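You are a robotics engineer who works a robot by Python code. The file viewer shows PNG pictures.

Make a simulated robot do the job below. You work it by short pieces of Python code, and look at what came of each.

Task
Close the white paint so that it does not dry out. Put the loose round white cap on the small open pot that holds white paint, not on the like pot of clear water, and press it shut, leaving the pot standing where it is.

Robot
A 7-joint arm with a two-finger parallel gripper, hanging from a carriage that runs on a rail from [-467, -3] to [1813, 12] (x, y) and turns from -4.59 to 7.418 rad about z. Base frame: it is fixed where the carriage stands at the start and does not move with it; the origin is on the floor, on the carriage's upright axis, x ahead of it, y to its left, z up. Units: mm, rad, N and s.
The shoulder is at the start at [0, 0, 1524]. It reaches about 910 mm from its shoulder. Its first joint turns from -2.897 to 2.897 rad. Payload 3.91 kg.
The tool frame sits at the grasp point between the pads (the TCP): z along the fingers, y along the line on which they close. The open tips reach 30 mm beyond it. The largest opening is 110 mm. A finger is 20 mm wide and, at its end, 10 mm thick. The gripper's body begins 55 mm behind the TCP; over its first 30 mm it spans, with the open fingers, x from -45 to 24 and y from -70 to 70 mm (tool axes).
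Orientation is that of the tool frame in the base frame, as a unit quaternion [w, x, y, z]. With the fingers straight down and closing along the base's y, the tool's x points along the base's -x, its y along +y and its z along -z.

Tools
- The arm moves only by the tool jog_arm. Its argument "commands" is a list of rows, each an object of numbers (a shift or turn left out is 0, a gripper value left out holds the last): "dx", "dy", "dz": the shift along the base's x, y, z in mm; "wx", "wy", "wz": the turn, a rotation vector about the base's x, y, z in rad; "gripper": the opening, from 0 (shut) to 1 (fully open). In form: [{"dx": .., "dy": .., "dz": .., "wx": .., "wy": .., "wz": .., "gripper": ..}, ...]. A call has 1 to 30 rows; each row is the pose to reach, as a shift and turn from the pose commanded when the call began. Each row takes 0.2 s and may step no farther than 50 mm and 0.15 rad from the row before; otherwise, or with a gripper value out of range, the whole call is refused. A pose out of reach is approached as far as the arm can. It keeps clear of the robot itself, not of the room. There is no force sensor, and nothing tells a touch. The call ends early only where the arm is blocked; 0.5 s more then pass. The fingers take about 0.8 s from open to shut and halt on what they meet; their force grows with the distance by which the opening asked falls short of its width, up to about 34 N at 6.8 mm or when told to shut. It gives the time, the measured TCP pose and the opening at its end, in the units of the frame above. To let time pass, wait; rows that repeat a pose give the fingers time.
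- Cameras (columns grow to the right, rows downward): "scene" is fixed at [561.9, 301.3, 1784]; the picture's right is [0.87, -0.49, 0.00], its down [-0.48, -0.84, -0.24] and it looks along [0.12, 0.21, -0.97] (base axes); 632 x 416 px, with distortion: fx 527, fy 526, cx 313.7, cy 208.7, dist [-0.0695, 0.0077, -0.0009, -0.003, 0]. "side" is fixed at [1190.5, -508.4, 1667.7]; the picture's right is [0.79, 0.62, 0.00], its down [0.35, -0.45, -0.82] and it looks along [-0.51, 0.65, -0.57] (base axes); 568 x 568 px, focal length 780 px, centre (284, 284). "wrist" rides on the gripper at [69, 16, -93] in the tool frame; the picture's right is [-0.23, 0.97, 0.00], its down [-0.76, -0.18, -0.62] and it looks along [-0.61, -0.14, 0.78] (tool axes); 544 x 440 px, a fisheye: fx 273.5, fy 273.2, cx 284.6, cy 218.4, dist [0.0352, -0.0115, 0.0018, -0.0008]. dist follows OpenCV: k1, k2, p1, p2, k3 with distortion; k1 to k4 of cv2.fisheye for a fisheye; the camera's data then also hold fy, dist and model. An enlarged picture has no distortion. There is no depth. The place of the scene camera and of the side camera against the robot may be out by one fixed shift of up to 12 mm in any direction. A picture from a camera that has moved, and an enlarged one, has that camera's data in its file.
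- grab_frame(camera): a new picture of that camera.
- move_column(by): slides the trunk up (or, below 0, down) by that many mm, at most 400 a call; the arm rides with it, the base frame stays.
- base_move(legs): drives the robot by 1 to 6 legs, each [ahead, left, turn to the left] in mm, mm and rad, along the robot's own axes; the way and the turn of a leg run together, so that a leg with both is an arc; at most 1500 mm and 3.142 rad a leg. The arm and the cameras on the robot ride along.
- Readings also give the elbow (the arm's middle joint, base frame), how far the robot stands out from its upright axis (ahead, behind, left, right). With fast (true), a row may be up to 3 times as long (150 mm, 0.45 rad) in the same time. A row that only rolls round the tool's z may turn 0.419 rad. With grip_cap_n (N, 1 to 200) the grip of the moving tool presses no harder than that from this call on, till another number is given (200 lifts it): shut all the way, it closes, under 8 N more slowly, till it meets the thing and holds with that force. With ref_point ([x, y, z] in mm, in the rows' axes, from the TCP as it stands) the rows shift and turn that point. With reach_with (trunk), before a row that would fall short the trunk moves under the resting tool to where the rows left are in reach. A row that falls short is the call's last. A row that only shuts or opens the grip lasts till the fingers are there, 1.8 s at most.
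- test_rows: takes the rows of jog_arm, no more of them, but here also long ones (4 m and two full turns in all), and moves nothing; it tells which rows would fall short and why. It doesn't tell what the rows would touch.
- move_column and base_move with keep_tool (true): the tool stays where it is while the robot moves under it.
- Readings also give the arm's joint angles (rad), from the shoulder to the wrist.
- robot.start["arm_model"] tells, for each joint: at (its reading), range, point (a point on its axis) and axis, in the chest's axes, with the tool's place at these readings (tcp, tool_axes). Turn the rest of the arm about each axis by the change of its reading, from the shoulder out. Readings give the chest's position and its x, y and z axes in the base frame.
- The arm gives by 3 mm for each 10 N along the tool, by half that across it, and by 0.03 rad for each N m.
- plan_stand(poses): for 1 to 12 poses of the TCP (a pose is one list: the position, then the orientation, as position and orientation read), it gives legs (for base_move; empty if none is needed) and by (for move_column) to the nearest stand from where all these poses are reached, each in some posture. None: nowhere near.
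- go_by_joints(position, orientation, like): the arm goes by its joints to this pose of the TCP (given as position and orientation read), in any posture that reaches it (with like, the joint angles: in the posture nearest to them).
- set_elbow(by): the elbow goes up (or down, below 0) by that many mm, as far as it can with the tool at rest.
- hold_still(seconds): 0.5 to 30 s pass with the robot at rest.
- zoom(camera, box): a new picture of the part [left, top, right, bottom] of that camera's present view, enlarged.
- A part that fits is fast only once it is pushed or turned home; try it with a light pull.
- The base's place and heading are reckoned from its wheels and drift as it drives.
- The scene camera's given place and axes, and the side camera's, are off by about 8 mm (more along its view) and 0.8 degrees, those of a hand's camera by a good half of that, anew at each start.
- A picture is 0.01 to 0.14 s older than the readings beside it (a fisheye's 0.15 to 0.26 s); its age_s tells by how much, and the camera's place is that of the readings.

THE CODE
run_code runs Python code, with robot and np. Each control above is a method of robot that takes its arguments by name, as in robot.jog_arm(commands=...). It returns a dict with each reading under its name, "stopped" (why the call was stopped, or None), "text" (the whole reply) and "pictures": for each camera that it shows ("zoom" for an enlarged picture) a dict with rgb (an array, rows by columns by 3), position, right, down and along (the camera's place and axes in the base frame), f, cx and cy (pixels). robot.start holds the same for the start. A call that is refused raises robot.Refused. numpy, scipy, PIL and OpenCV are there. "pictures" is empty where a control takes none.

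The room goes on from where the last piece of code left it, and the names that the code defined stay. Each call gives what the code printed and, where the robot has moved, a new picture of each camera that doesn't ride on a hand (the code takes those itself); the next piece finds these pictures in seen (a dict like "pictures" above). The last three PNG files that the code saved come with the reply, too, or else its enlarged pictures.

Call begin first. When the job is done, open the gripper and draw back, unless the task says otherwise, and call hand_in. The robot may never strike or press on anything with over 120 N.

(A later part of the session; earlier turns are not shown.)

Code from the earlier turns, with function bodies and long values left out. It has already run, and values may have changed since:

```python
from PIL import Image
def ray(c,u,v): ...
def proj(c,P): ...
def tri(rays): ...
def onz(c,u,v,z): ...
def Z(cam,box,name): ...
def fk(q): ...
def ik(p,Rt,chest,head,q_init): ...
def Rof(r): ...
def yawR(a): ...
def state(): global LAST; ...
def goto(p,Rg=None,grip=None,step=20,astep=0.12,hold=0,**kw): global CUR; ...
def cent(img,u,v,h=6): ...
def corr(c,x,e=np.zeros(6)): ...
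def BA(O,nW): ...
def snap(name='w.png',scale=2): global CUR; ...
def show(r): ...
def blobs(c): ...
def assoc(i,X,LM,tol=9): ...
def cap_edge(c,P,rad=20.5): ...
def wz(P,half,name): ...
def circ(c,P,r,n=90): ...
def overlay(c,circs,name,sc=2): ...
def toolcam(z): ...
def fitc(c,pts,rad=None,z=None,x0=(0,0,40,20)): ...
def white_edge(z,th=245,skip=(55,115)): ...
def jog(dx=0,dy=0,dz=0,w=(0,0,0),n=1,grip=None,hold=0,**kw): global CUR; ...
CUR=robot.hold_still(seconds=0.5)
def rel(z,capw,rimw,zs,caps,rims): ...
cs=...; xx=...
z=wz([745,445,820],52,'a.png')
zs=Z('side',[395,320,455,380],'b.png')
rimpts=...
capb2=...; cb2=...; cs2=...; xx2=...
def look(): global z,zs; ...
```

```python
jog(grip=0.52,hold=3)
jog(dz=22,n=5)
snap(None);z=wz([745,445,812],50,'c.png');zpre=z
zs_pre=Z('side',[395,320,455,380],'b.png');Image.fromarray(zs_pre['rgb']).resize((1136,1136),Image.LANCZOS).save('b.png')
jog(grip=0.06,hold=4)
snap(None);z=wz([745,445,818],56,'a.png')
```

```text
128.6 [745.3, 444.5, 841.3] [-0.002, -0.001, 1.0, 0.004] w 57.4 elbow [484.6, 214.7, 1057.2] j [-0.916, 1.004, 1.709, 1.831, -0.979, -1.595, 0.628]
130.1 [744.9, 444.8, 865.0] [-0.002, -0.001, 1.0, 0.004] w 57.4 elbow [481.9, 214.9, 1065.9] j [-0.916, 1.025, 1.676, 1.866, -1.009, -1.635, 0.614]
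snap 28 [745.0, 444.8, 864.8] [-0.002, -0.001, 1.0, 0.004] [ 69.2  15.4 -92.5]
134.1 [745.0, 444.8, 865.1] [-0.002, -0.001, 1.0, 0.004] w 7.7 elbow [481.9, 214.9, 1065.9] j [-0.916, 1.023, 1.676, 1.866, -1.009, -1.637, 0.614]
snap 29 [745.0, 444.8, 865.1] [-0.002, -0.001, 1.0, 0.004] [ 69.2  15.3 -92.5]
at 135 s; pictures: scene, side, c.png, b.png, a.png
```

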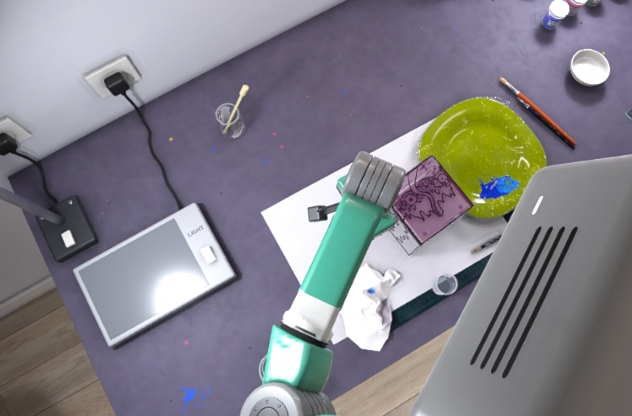

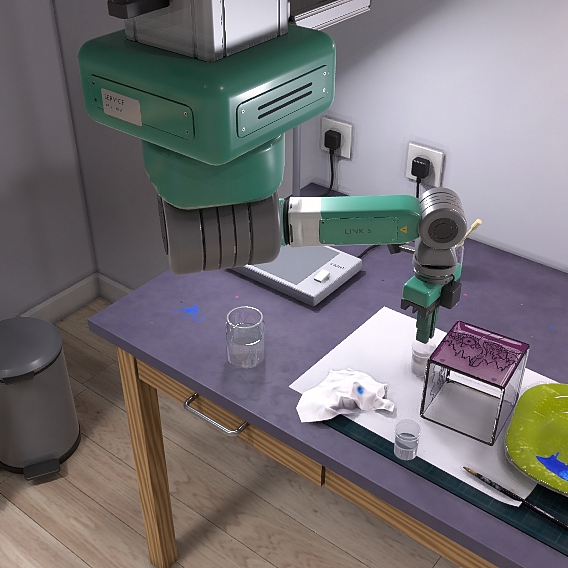

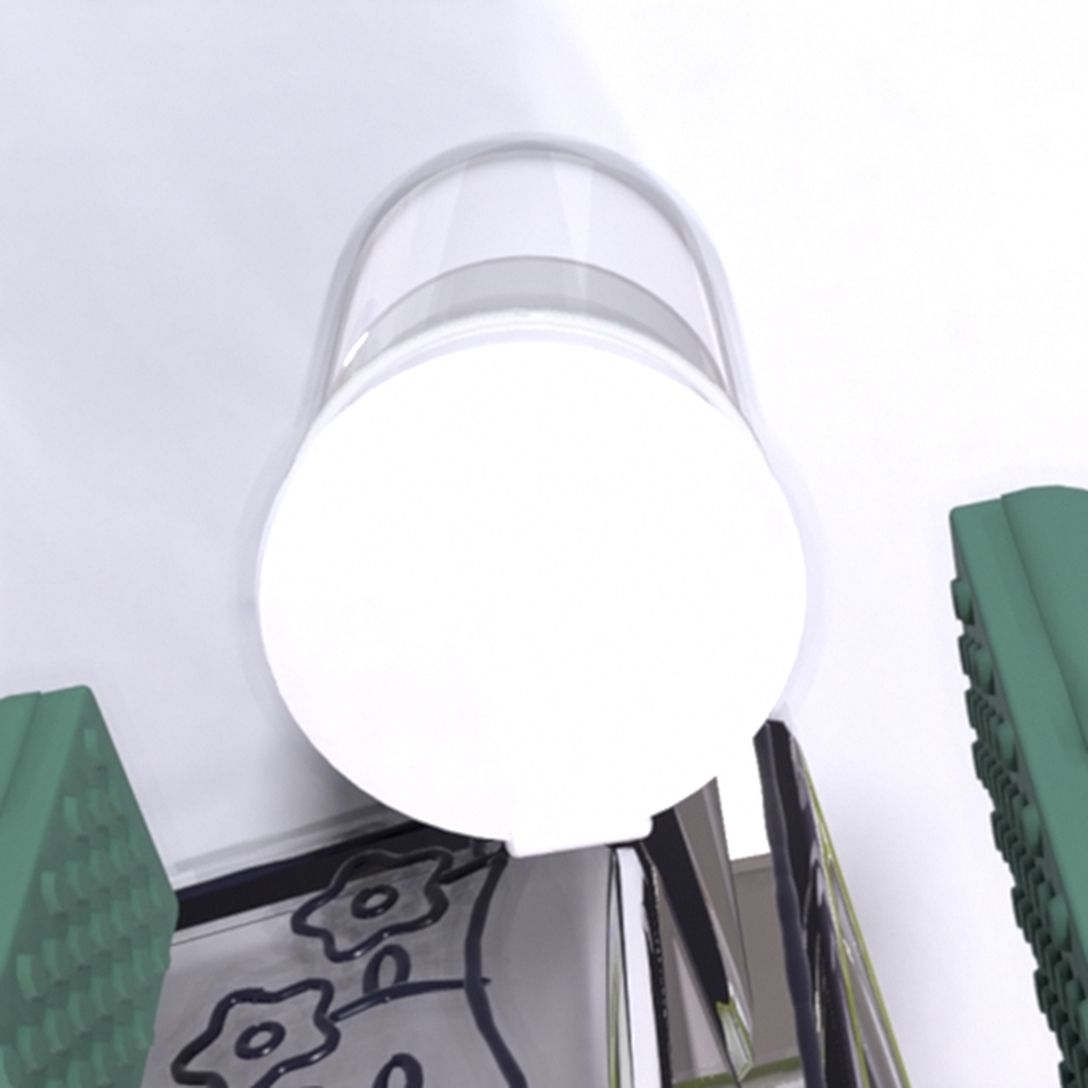

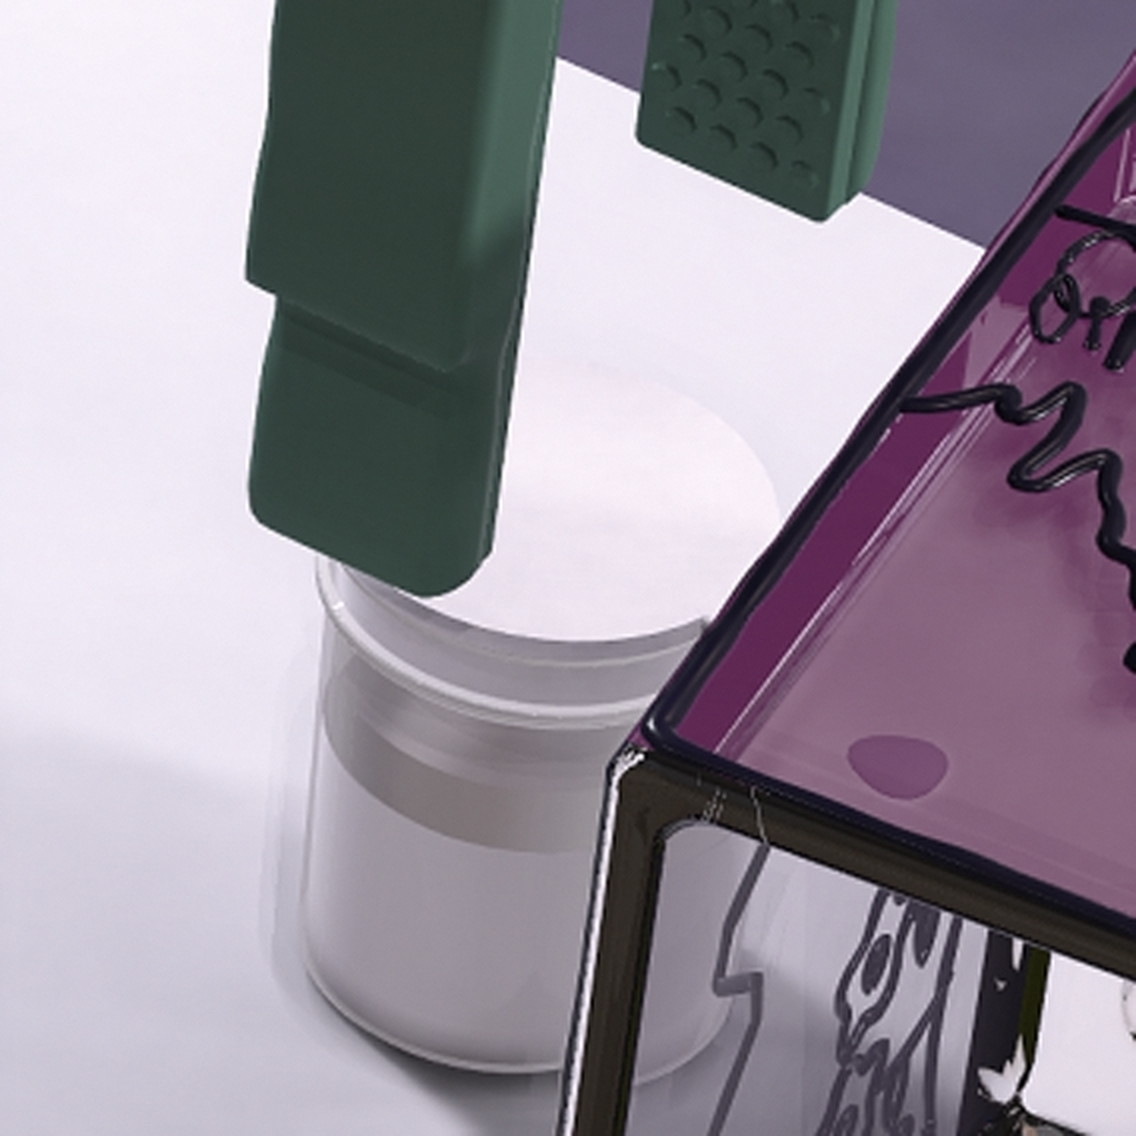

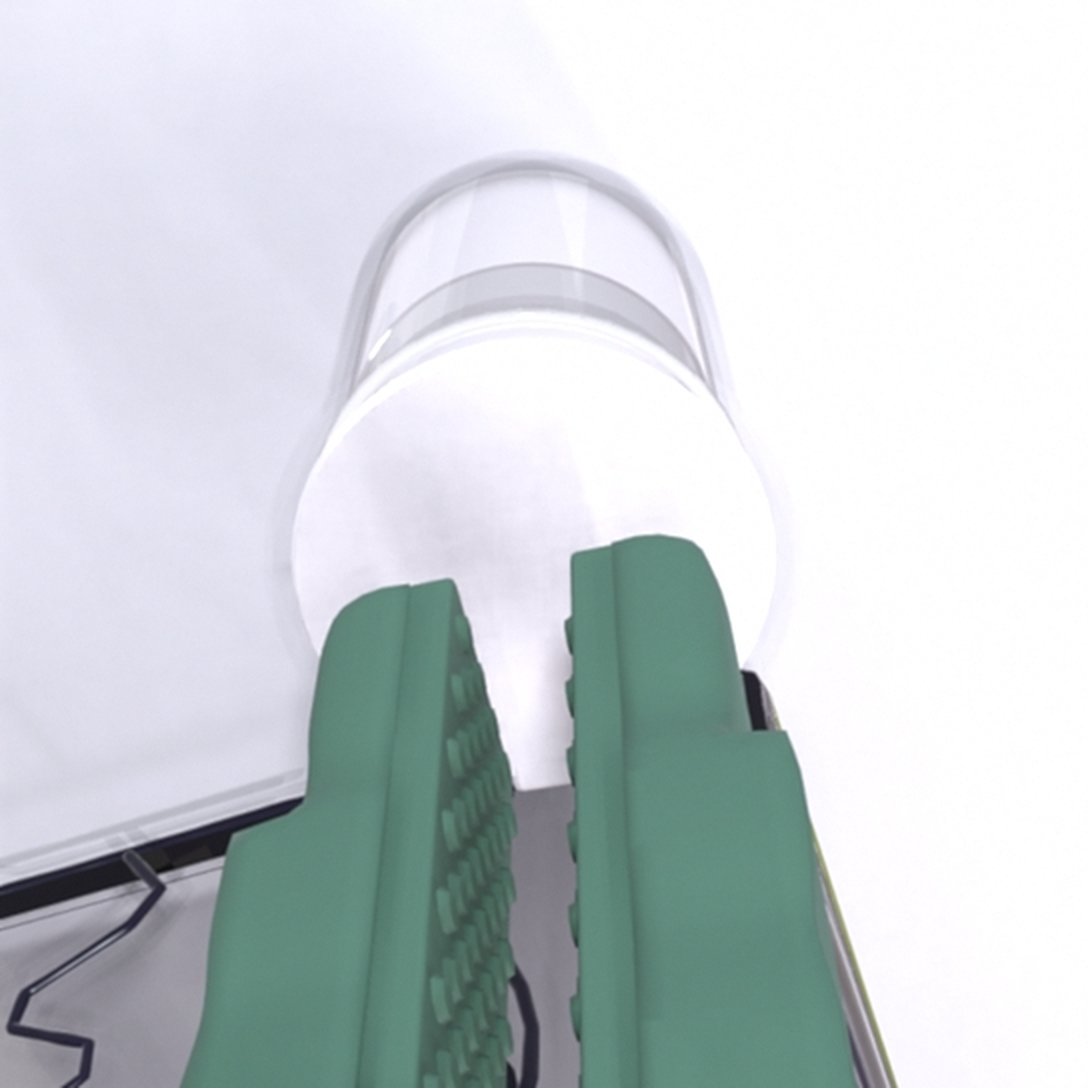

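```python
jog(dy=-0.4,dz=-15,n=5)
cmd=850
for k in range(5):
    jog(dz=-2.6,n=2);cmd-=2.6;print('   cmd',round(cmd,1),'short by',round(CUR['position'][2]-cmd,1))
look()
```

```text
136.4 [745.5, 443.6, 846.9] [-0.002, -0.001, 1.0, 0.004] w 7.7 elbow [485.3, 213.1, 1062.0] j [-0.916, 1.005, 1.698, 1.841, -0.984, -1.611, 0.625]
137.0 [745.5, 443.8, 846.4] [-0.002, -0.001, 1.0, 0.004] w 7.7 elbow [485.3, 213.1, 1062.0] j [-0.916, 1.004, 1.698, 1.841, -0.984, -1.609, 0.625]
   cmd 847.4 short by -1.0
137.7 [746.7, 444.7, 847.6] [-0.001, -0.001, 1.0, 0.004] w 7.7 elbow [485.3, 213.1, 1062.0] j [-0.918, 1.004, 1.698, 1.84, -0.984, -1.609, 0.628]
   cmd 844.8 short by 2.8
138.1 [746.6, 444.7, 847.5] [-0.001, -0.001, 1.0, 0.004] w 7.7 elbow [485.3, 213.1, 1062.0] j [-0.918, 1.002, 1.698, 1.84, -0.984, -1.609, 0.628]
   cmd 842.2 short by 5.3
138.6 [746.8, 444.8, 847.3] [-0.001, -0.001, 1.0, 0.004] w 7.7 elbow [485.3, 213.1, 1062.0] j [-0.918, 1.002, 1.7, 1.84, -0.983, -1.609, 0.627]
   cmd 839.6 short by 7.7
139.2 [744.6, 444.8, 846.9] [-0.001, -0.001, 1.0, 0.003] w 7.7 elbow [485.3, 213.1, 1062.0] j [-0.918, 1.002, 1.698, 1.838, -0.984, -1.609, 0.63]
   cmd 837.0 short by 9.9
snap 30 [744.6, 445.1, 846.9] [0.0, -0.001, 1.0, 0.003] [ 67.9  16.  -93.9]
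at 140 s; pictures: scene, side, a.png, b.png
```

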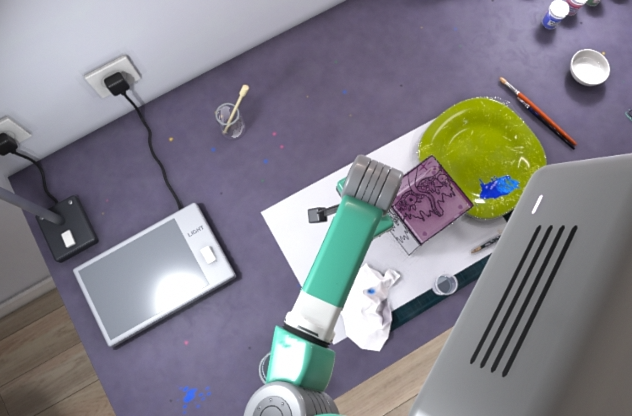

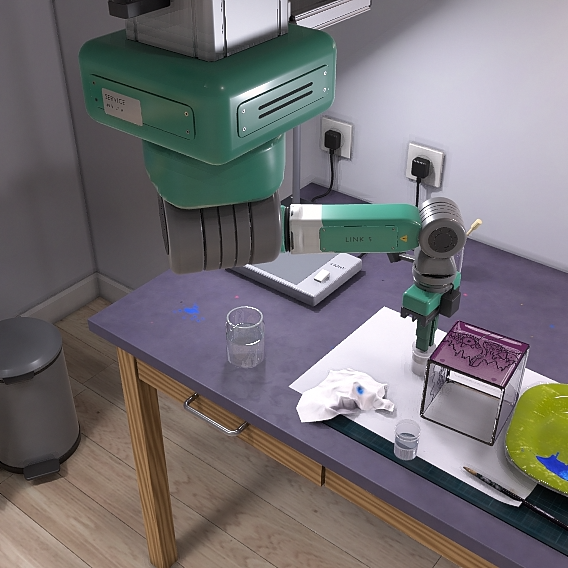

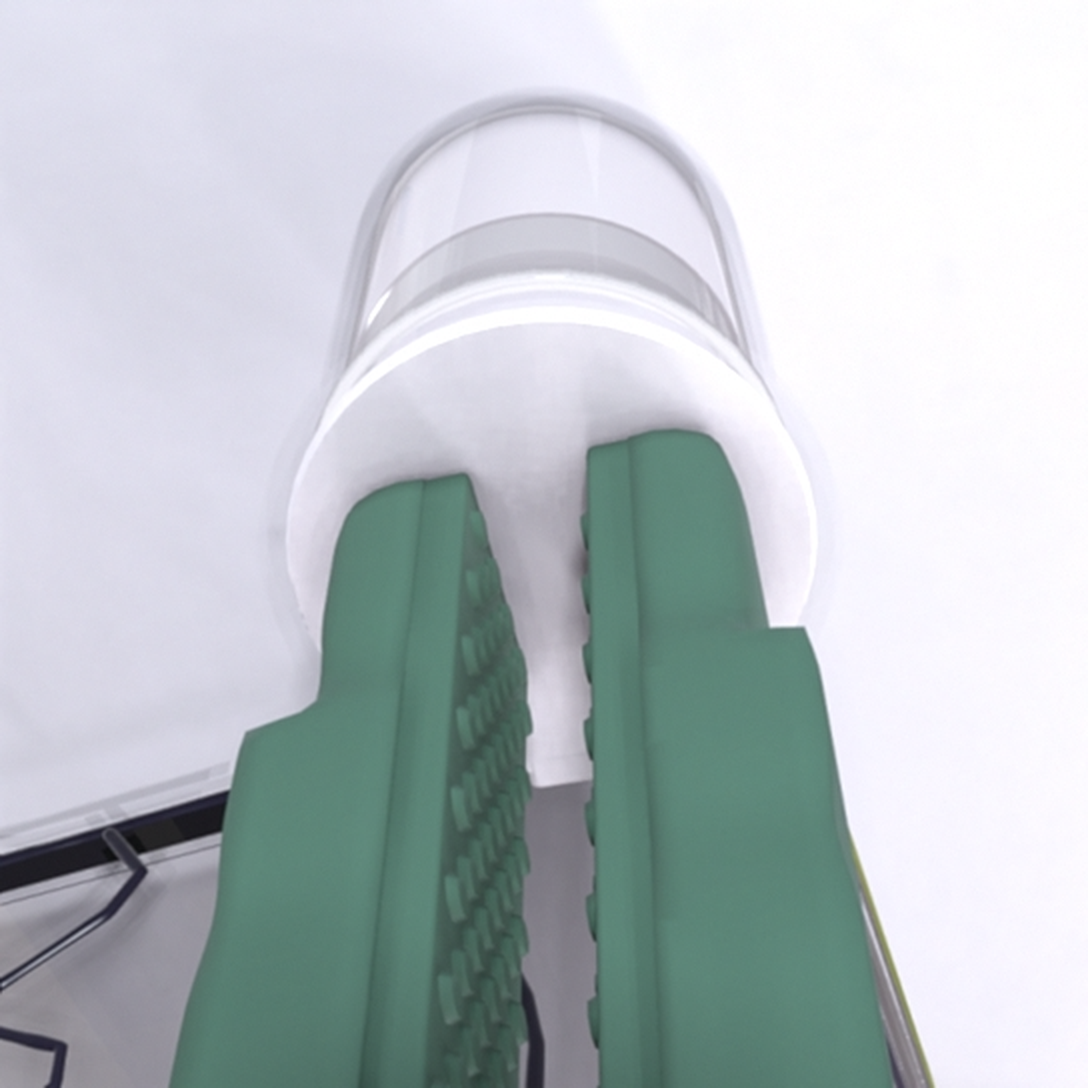

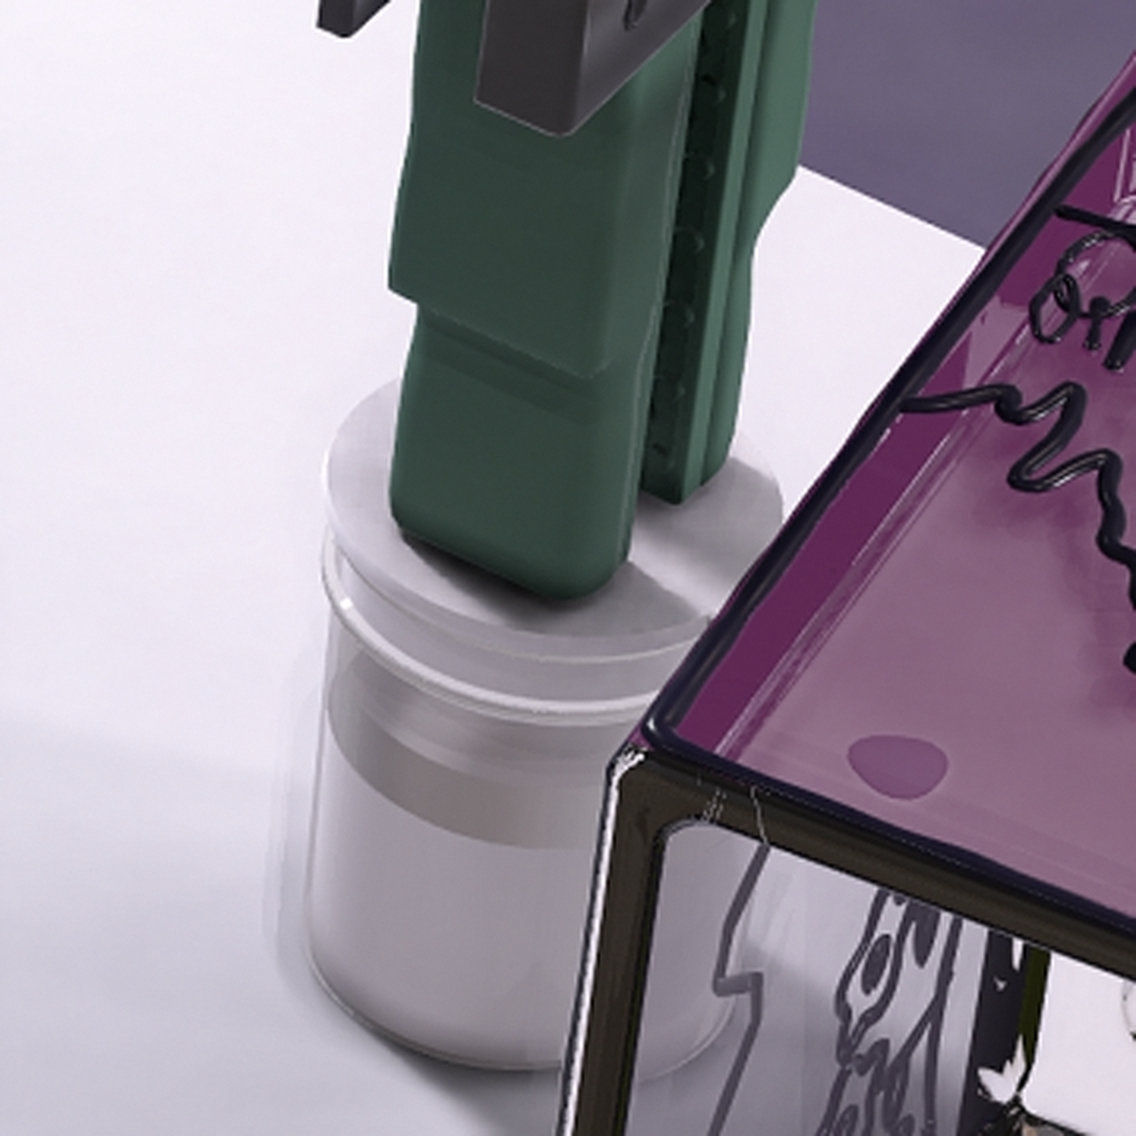

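```python
jog(dz=14,n=7)
jog(dz=10,n=3)
jog(grip=0.52,hold=4)
snap(None);z=wz([745,445,812],50,'c.png')
e=white_edge(z,th=252)
print(fitc(toolcam(z),e,rad=20.35))
```

```text
141.8 [743.8, 443.3, 850.8] [-0.004, -0.001, 1.0, 0.004] w 7.7 elbow [481.7, 214.9, 1062.6] j [-0.916, 1.018, 1.702, 1.848, -0.997, -1.607, 0.616]
142.7 [745.6, 443.4, 859.2] [-0.004, -0.001, 1.0, 0.004] w 7.7 elbow [480.8, 216.8, 1064.0] j [-0.916, 1.026, 1.688, 1.862, -1.009, -1.625, 0.611]
144.2 [745.3, 443.3, 860.4] [-0.004, -0.001, 1.0, 0.004] w 57.1 elbow [479.1, 212.8, 1065.5] j [-0.916, 1.025, 1.688, 1.862, -1.007, -1.623, 0.611]
snap 31 [745.3, 443.3, 860.4] [-0.004, -0.001, 1.0, 0.004] [ 68.9  15.6 -91.9]
(array([-0.01,  2.88, 41.41, 20.35]), np.float64(5.34))
at 145 s; pictures: scene, side, c.png
```

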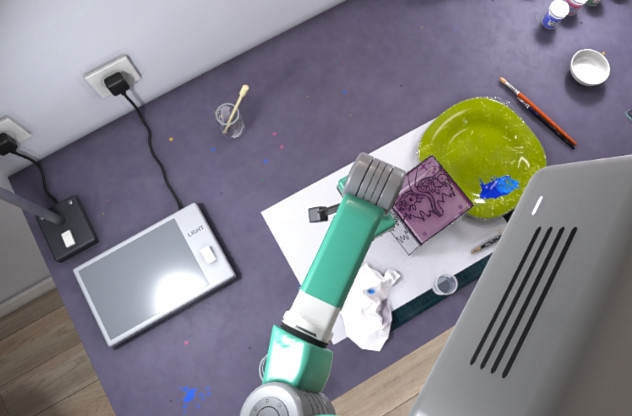

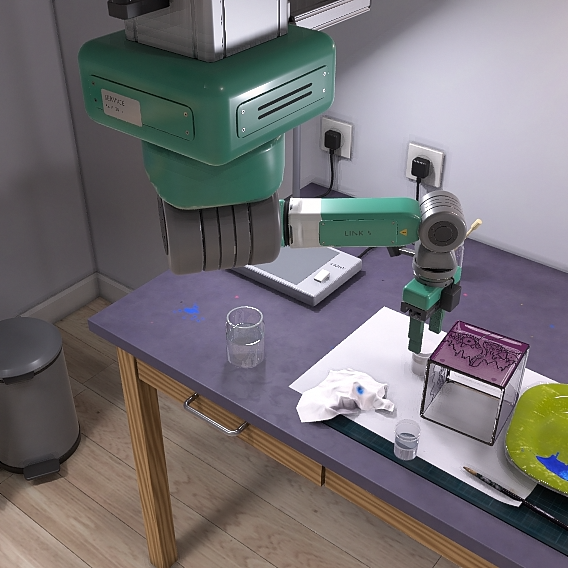

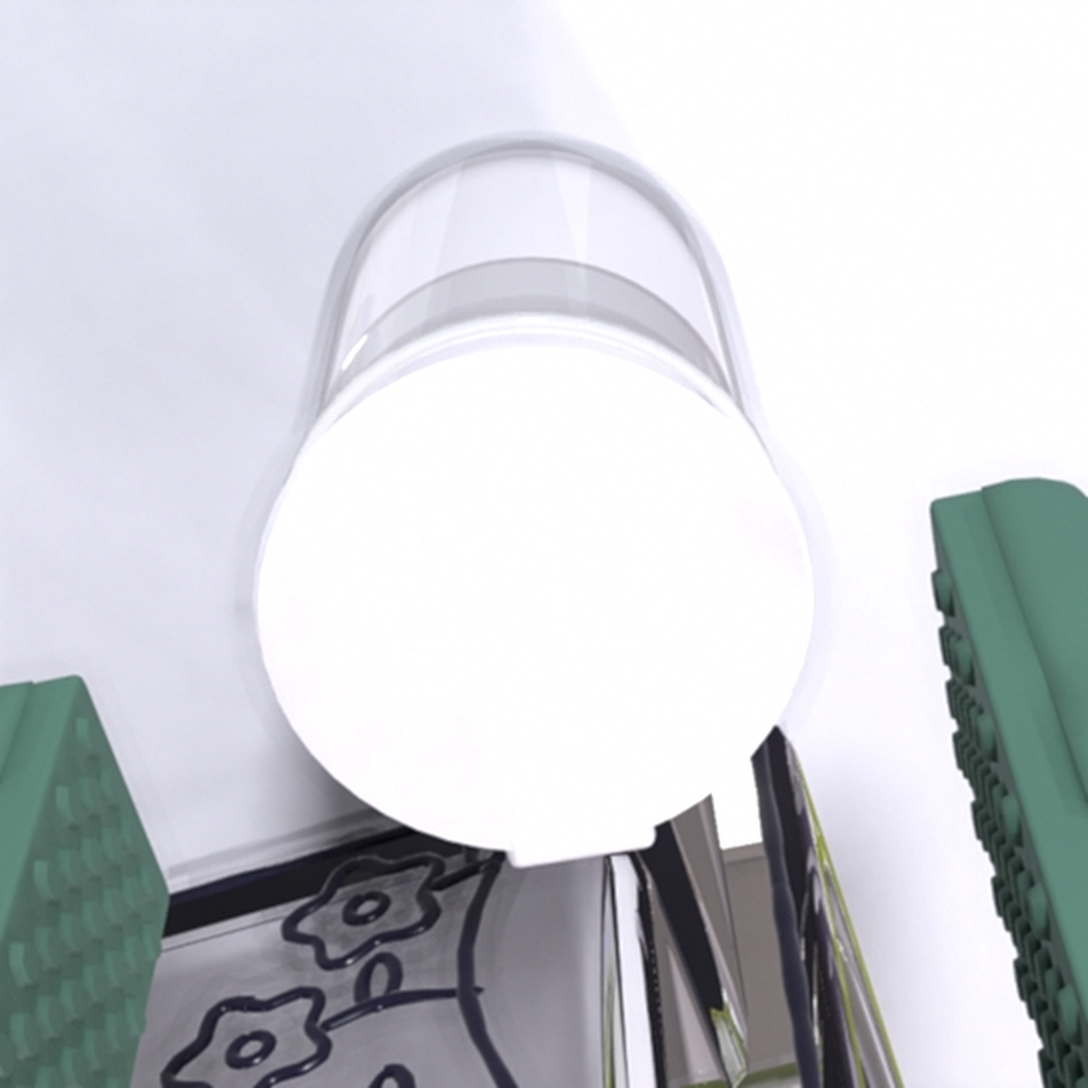

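```python
cp,res=fitc(toolcam(z),[(258,600),(813,600),(535,347),(340,773),(420,828),(500,850),(700,801),(745,763)],rad=20.35);print(cp,res)
d=z['R'].apply([cp[0]+0.4,cp[1]-0.5,cp[2]-25.7]);print(d)
assert abs(d[0])<3 and abs(d[1])<3 and -21<d[2]<-14
jog(dx=d[0],dy=d[1],dz=-5,n=2)
jog(dz=d[2]+5,n=6)
look()
```

```text
[ 0.55  1.58 40.29 20.35] 0.38
[ -1.06892594   1.19463238 -14.57282577]
145.7 [745.0, 443.8, 853.5] [-0.004, -0.001, 1.0, 0.004] w 57.1 elbow [483.1, 216.0, 1062.3] j [-0.913, 1.019, 1.693, 1.847, -1.002, -1.614, 0.62]
147.4 [745.0, 445.0, 844.7] [-0.004, -0.001, 1.0, 0.004] w 57.1 elbow [481.6, 215.5, 1061.0] j [-0.913, 1.009, 1.705, 1.833, -0.986, -1.599, 0.625]
snap 32 [745.0, 445.0, 844.8] [-0.004, -0.001, 1.0, 0.004] [ 69.3  17.1 -92.9]
at 148 s; pictures: scene, side, a.png, b.png
```

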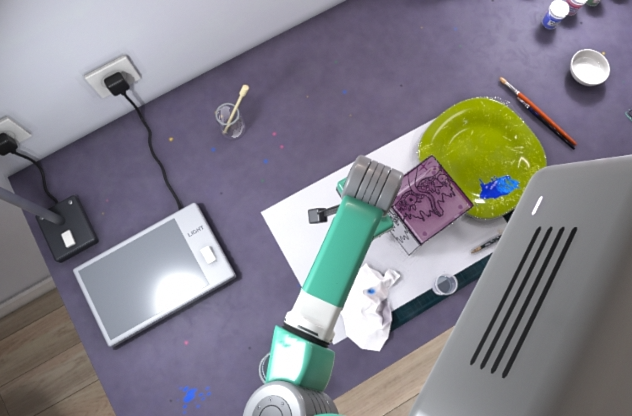

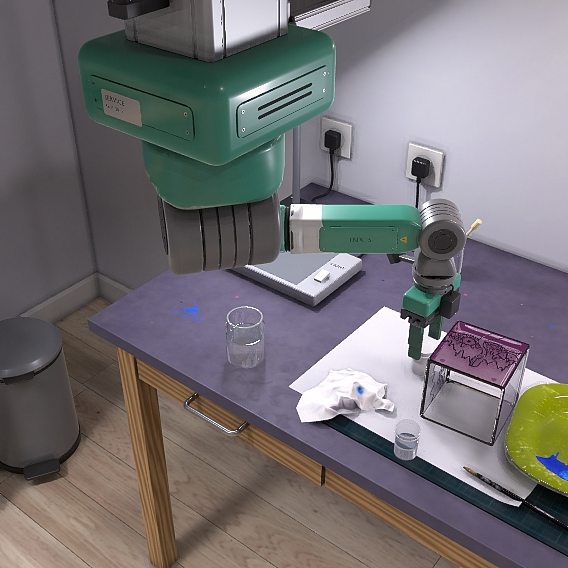

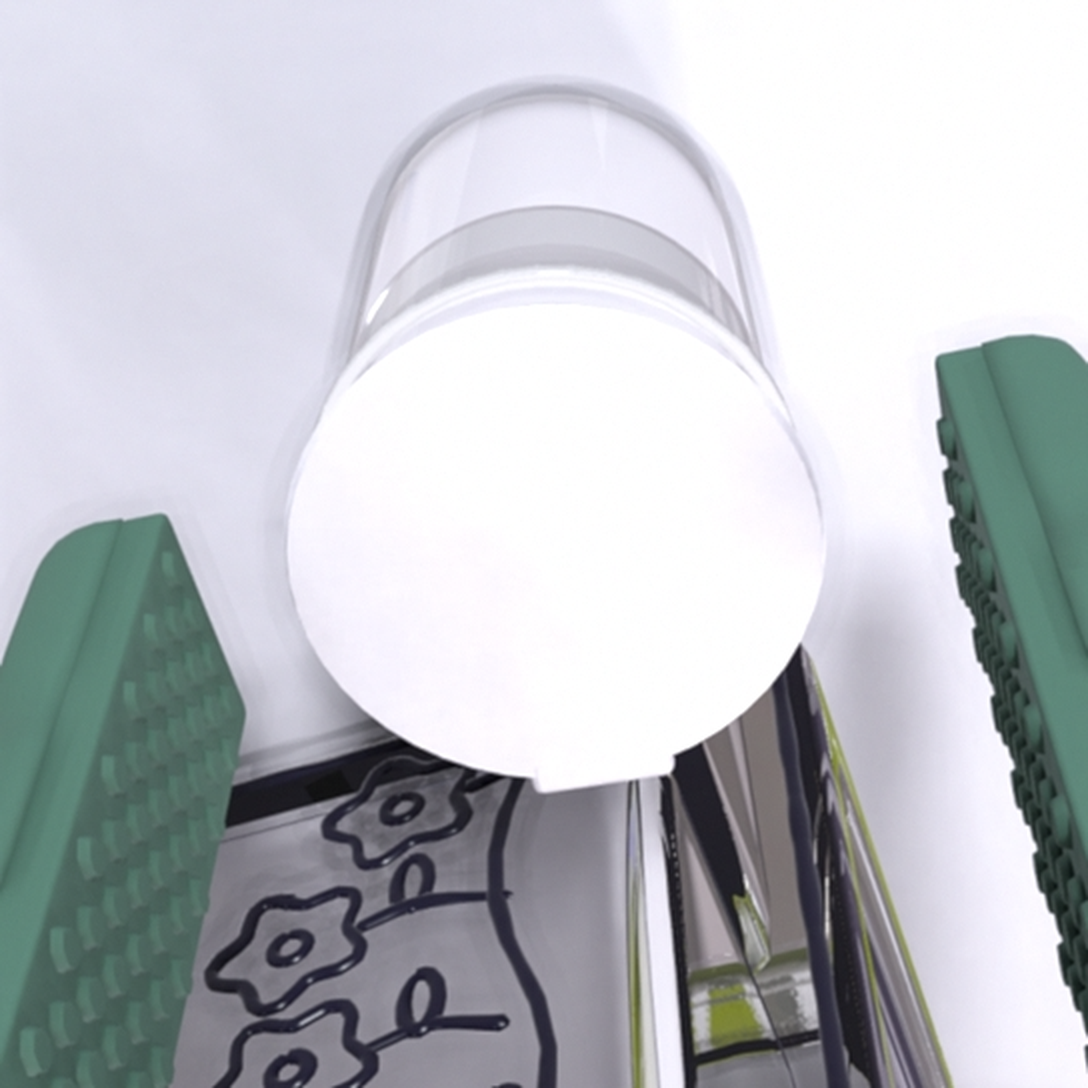

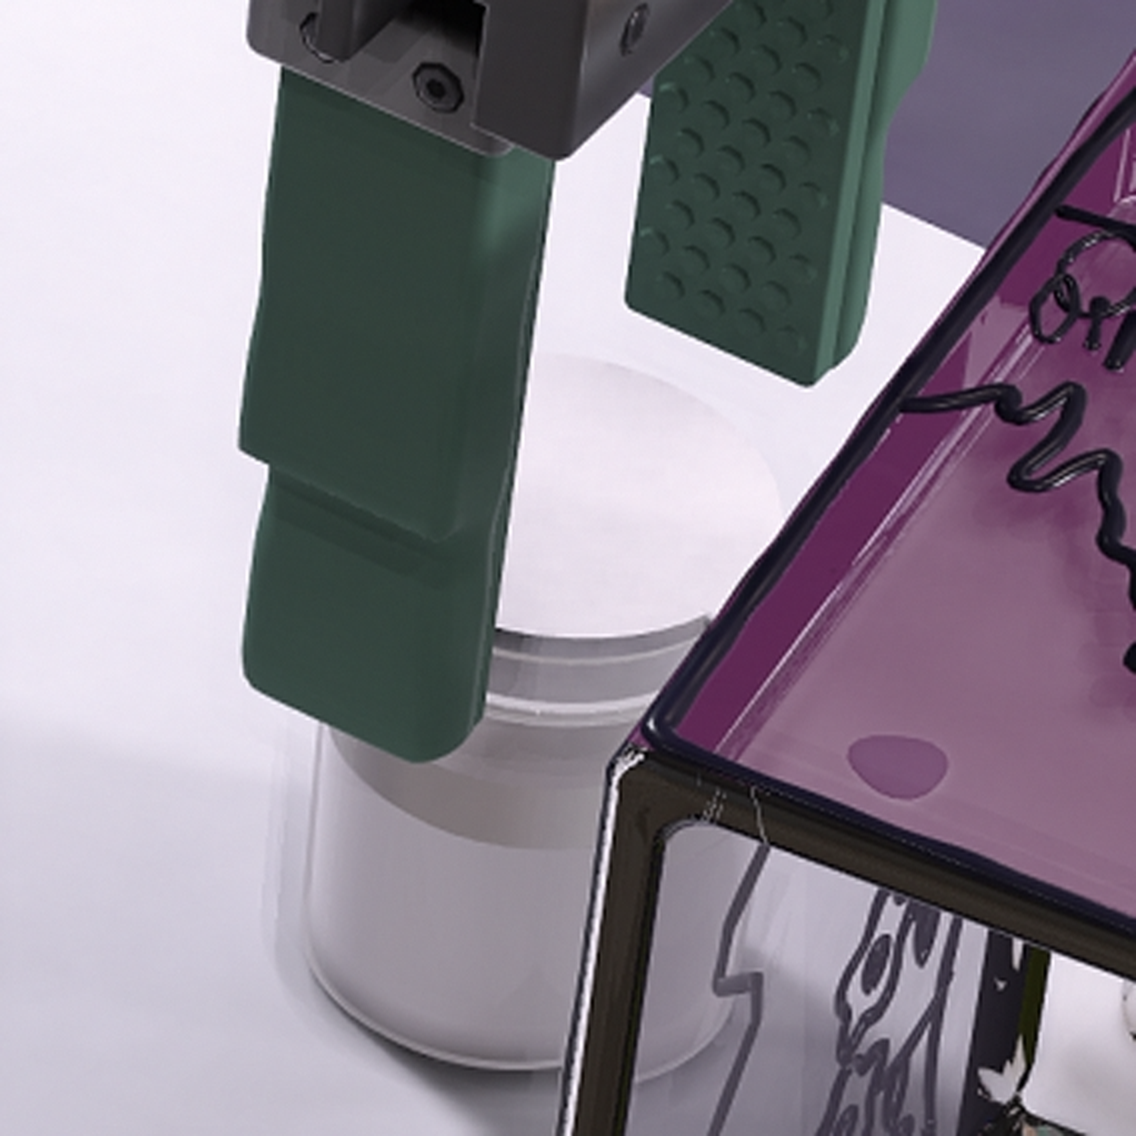

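```python
jog(dz=-1.5,n=2)
jog(grip=0.42,hold=1,grip_cap_n=10)
jog(grip=0.0,hold=6)
snap(None)
p0=Z('side',[395,320,455,380],'t.png')
jog(dz=3.5,n=5)
snap(None)
p1=Z('side',[395,320,455,380],'t.png')
Image.fromarray(np.hstack([p0['rgb'][100:,100:420],p1['rgb'][100:,100:420]])).resize((1280,936),Image.LANCZOS).save('b.png')
z=wz([745,445,818],56,'a.png')
```

```text
148.8 [744.5, 445.5, 843.4] [-0.004, -0.001, 1.0, 0.004] w 57.1 elbow [481.6, 215.5, 1061.0] j [-0.915, 1.009, 1.705, 1.829, -0.986, -1.595, 0.628]
149.7 [742.6, 445.5, 843.5] [-0.004, -0.001, 1.0, 0.004] w 48.0 elbow [481.5, 213.0, 1059.1] j [-0.918, 1.009, 1.707, 1.833, -0.986, -1.597, 0.628]
151.9 [742.8, 445.3, 843.6] [-0.004, -0.001, 1.0, 0.004] w 40.7 elbow [481.5, 213.0, 1059.1] j [-0.918, 1.009, 1.707, 1.833, -0.984, -1.597, 0.628]
snap 33 [742.8, 445.3, 843.6] [-0.004, -0.001, 1.0, 0.004] [ 68.3  14.5 -93.3]
154.0 [743.8, 443.8, 845.2] [-0.004, -0.001, 1.0, 0.004] w 40.7 elbow [480.8, 213.9, 1060.5] j [-0.918, 1.011, 1.703, 1.838, -0.988, -1.602, 0.627]
snap 34 [743.9, 443.8, 845.1] [-0.004, -0.001, 1.0, 0.004] [ 69.2  16.3 -93.7]
at 155 s; pictures: scene, side, t.png, b.png, a.png
```

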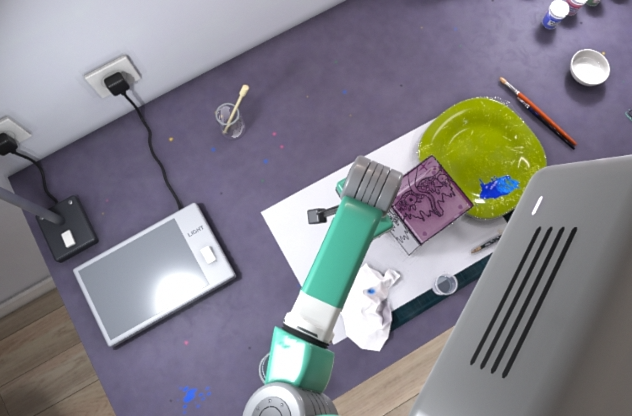

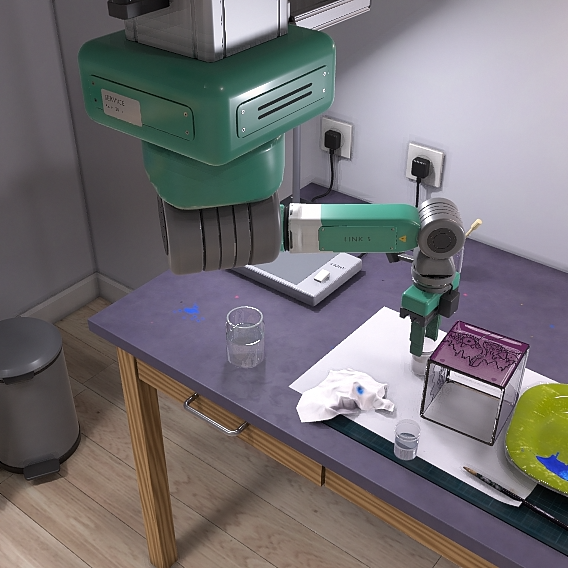

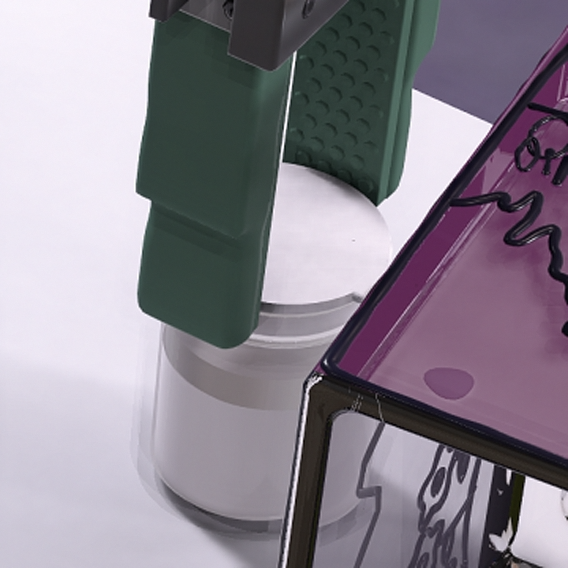

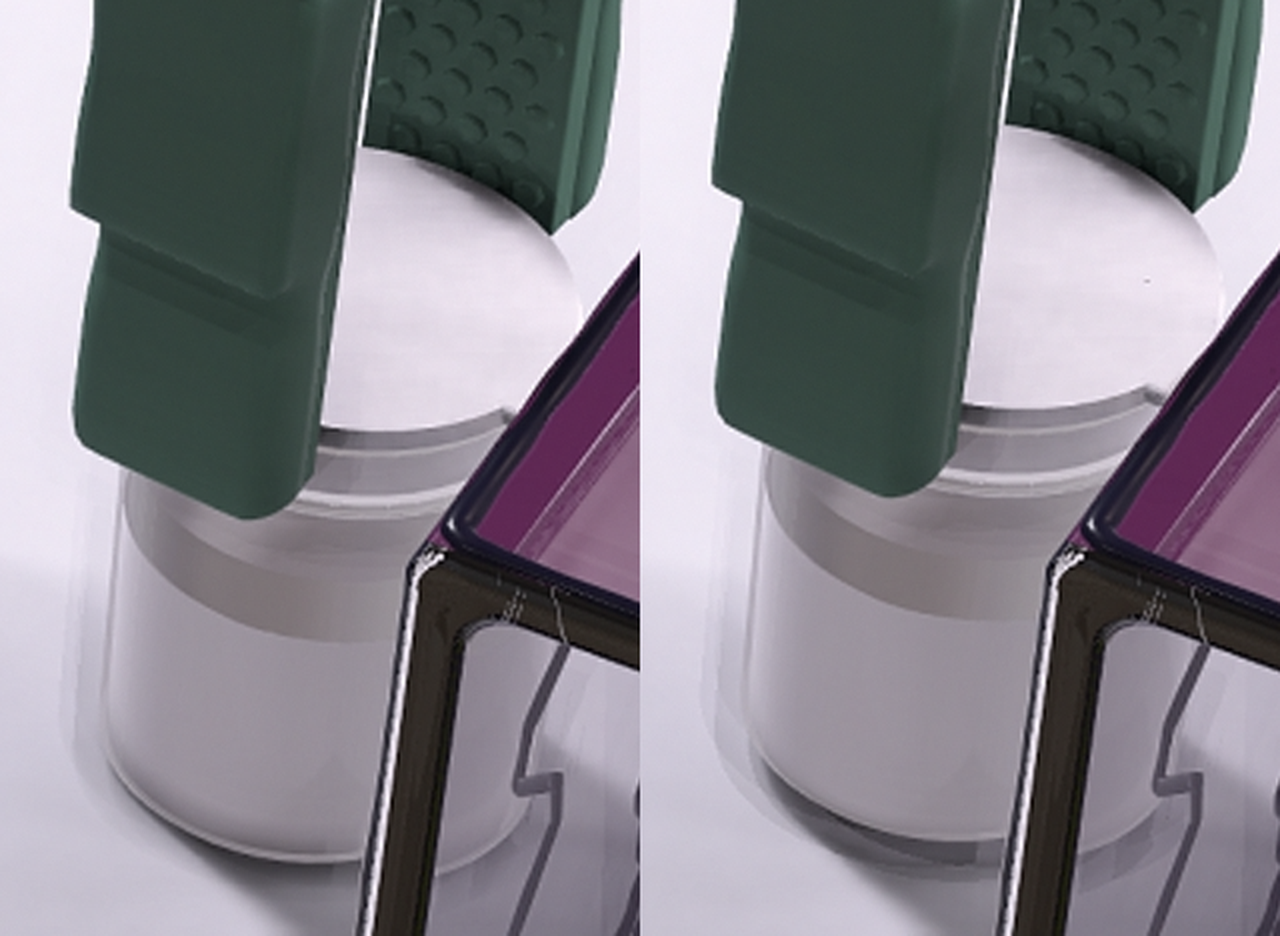

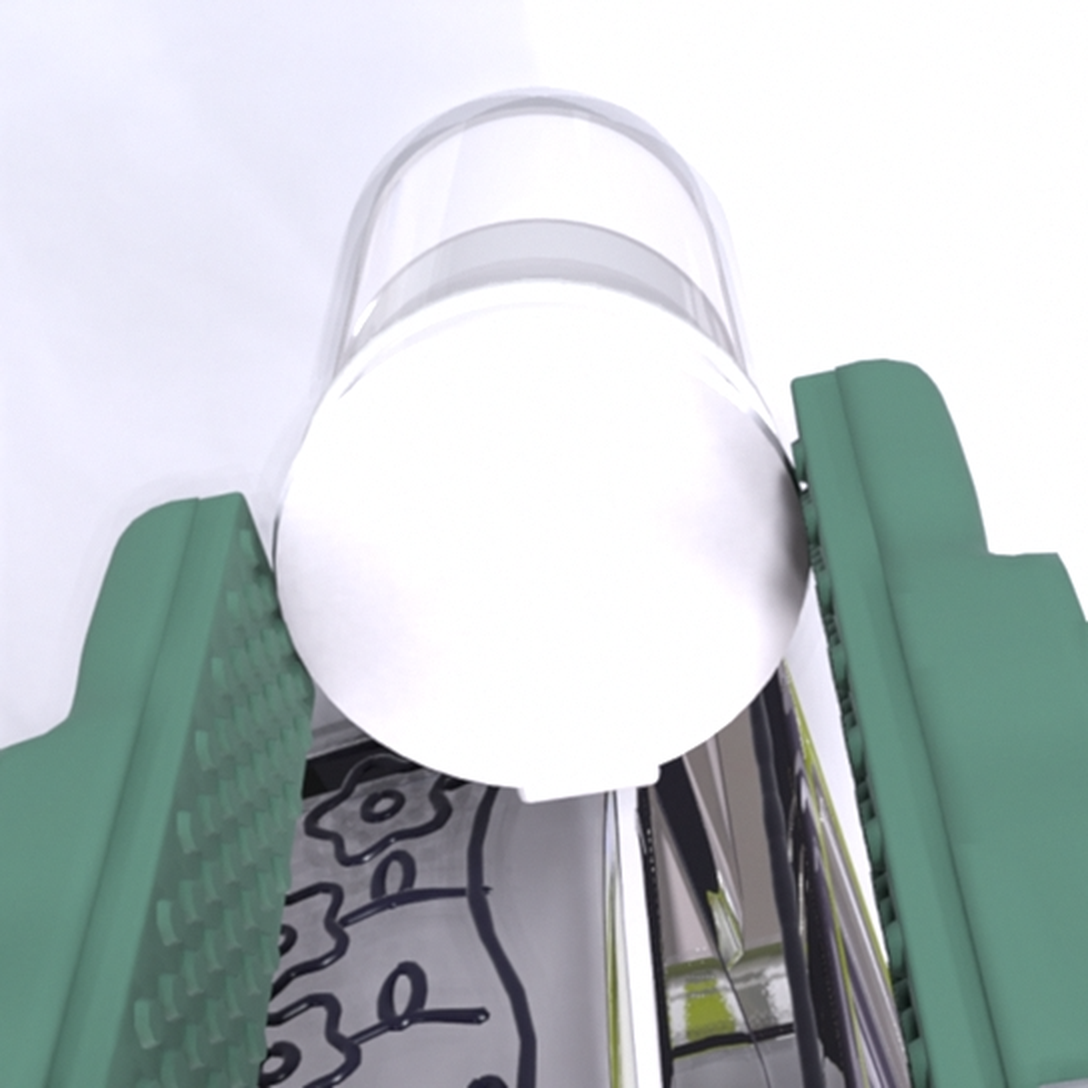

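```python
jog(dz=-4,n=5)
jog(grip=0.52,hold=4)
jog(dz=18,n=5)
jog(grip=0.06,hold=4,grip_cap_n=18)
snap(None);z=wz([745,445,818],56,'c.png')
zz=CUR['position'][2]
jog(dx=0.5,dz=-(zz-851),n=4)
jog(dz=-15,n=10,hold=3)
look()
```

```text
156.1 [743.2, 444.3, 842.7] [-0.004, -0.001, 1.0, 0.004] w 40.7 elbow [484.1, 214.6, 1061.8] j [-0.918, 1.007, 1.707, 1.831, -0.984, -1.597, 0.63]
157.4 [743.2, 444.3, 842.8] [-0.004, -0.001, 1.0, 0.004] w 57.6 elbow [484.1, 214.6, 1061.8] j [-0.918, 1.007, 1.707, 1.831, -0.984, -1.597, 0.63]
158.8 [745.4, 445.9, 861.4] [-0.004, -0.001, 1.0, 0.005] w 57.6 elbow [482.7, 216.9, 1068.7] j [-0.915, 1.025, 1.679, 1.859, -1.009, -1.63, 0.616]
162.4 [745.4, 445.7, 861.3] [-0.004, -0.001, 1.0, 0.004] w 7.1 elbow [482.7, 216.9, 1068.7] j [-0.915, 1.025, 1.679, 1.859, -1.009, -1.63, 0.616]
snap 35 [745.4, 445.7, 861.3] [-0.004, -0.001, 1.0, 0.004] [ 69.4  14.7 -93.3]
164.4 [743.8, 444.5, 850.7] [-0.004, -0.001, 1.0, 0.004] w 7.1 elbow [487.2, 216.6, 1061.7] j [-0.915, 1.011, 1.695, 1.841, -0.991, -1.613, 0.625]
167.0 [744.2, 446.2, 846.5] [-0.003, -0.001, 1.0, 0.004] w 7.2 elbow [482.8, 213.9, 1060.8] j [-0.915, 1.005, 1.696, 1.834, -0.986, -1.607, 0.63]
snap 36 [744.3, 446.4, 846.6] [-0.003, -0.001, 1.0, 0.004] [ 68.5  15.7 -93.6]
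at 168 s; pictures: scene, side, c.png, a.png, b.png
```

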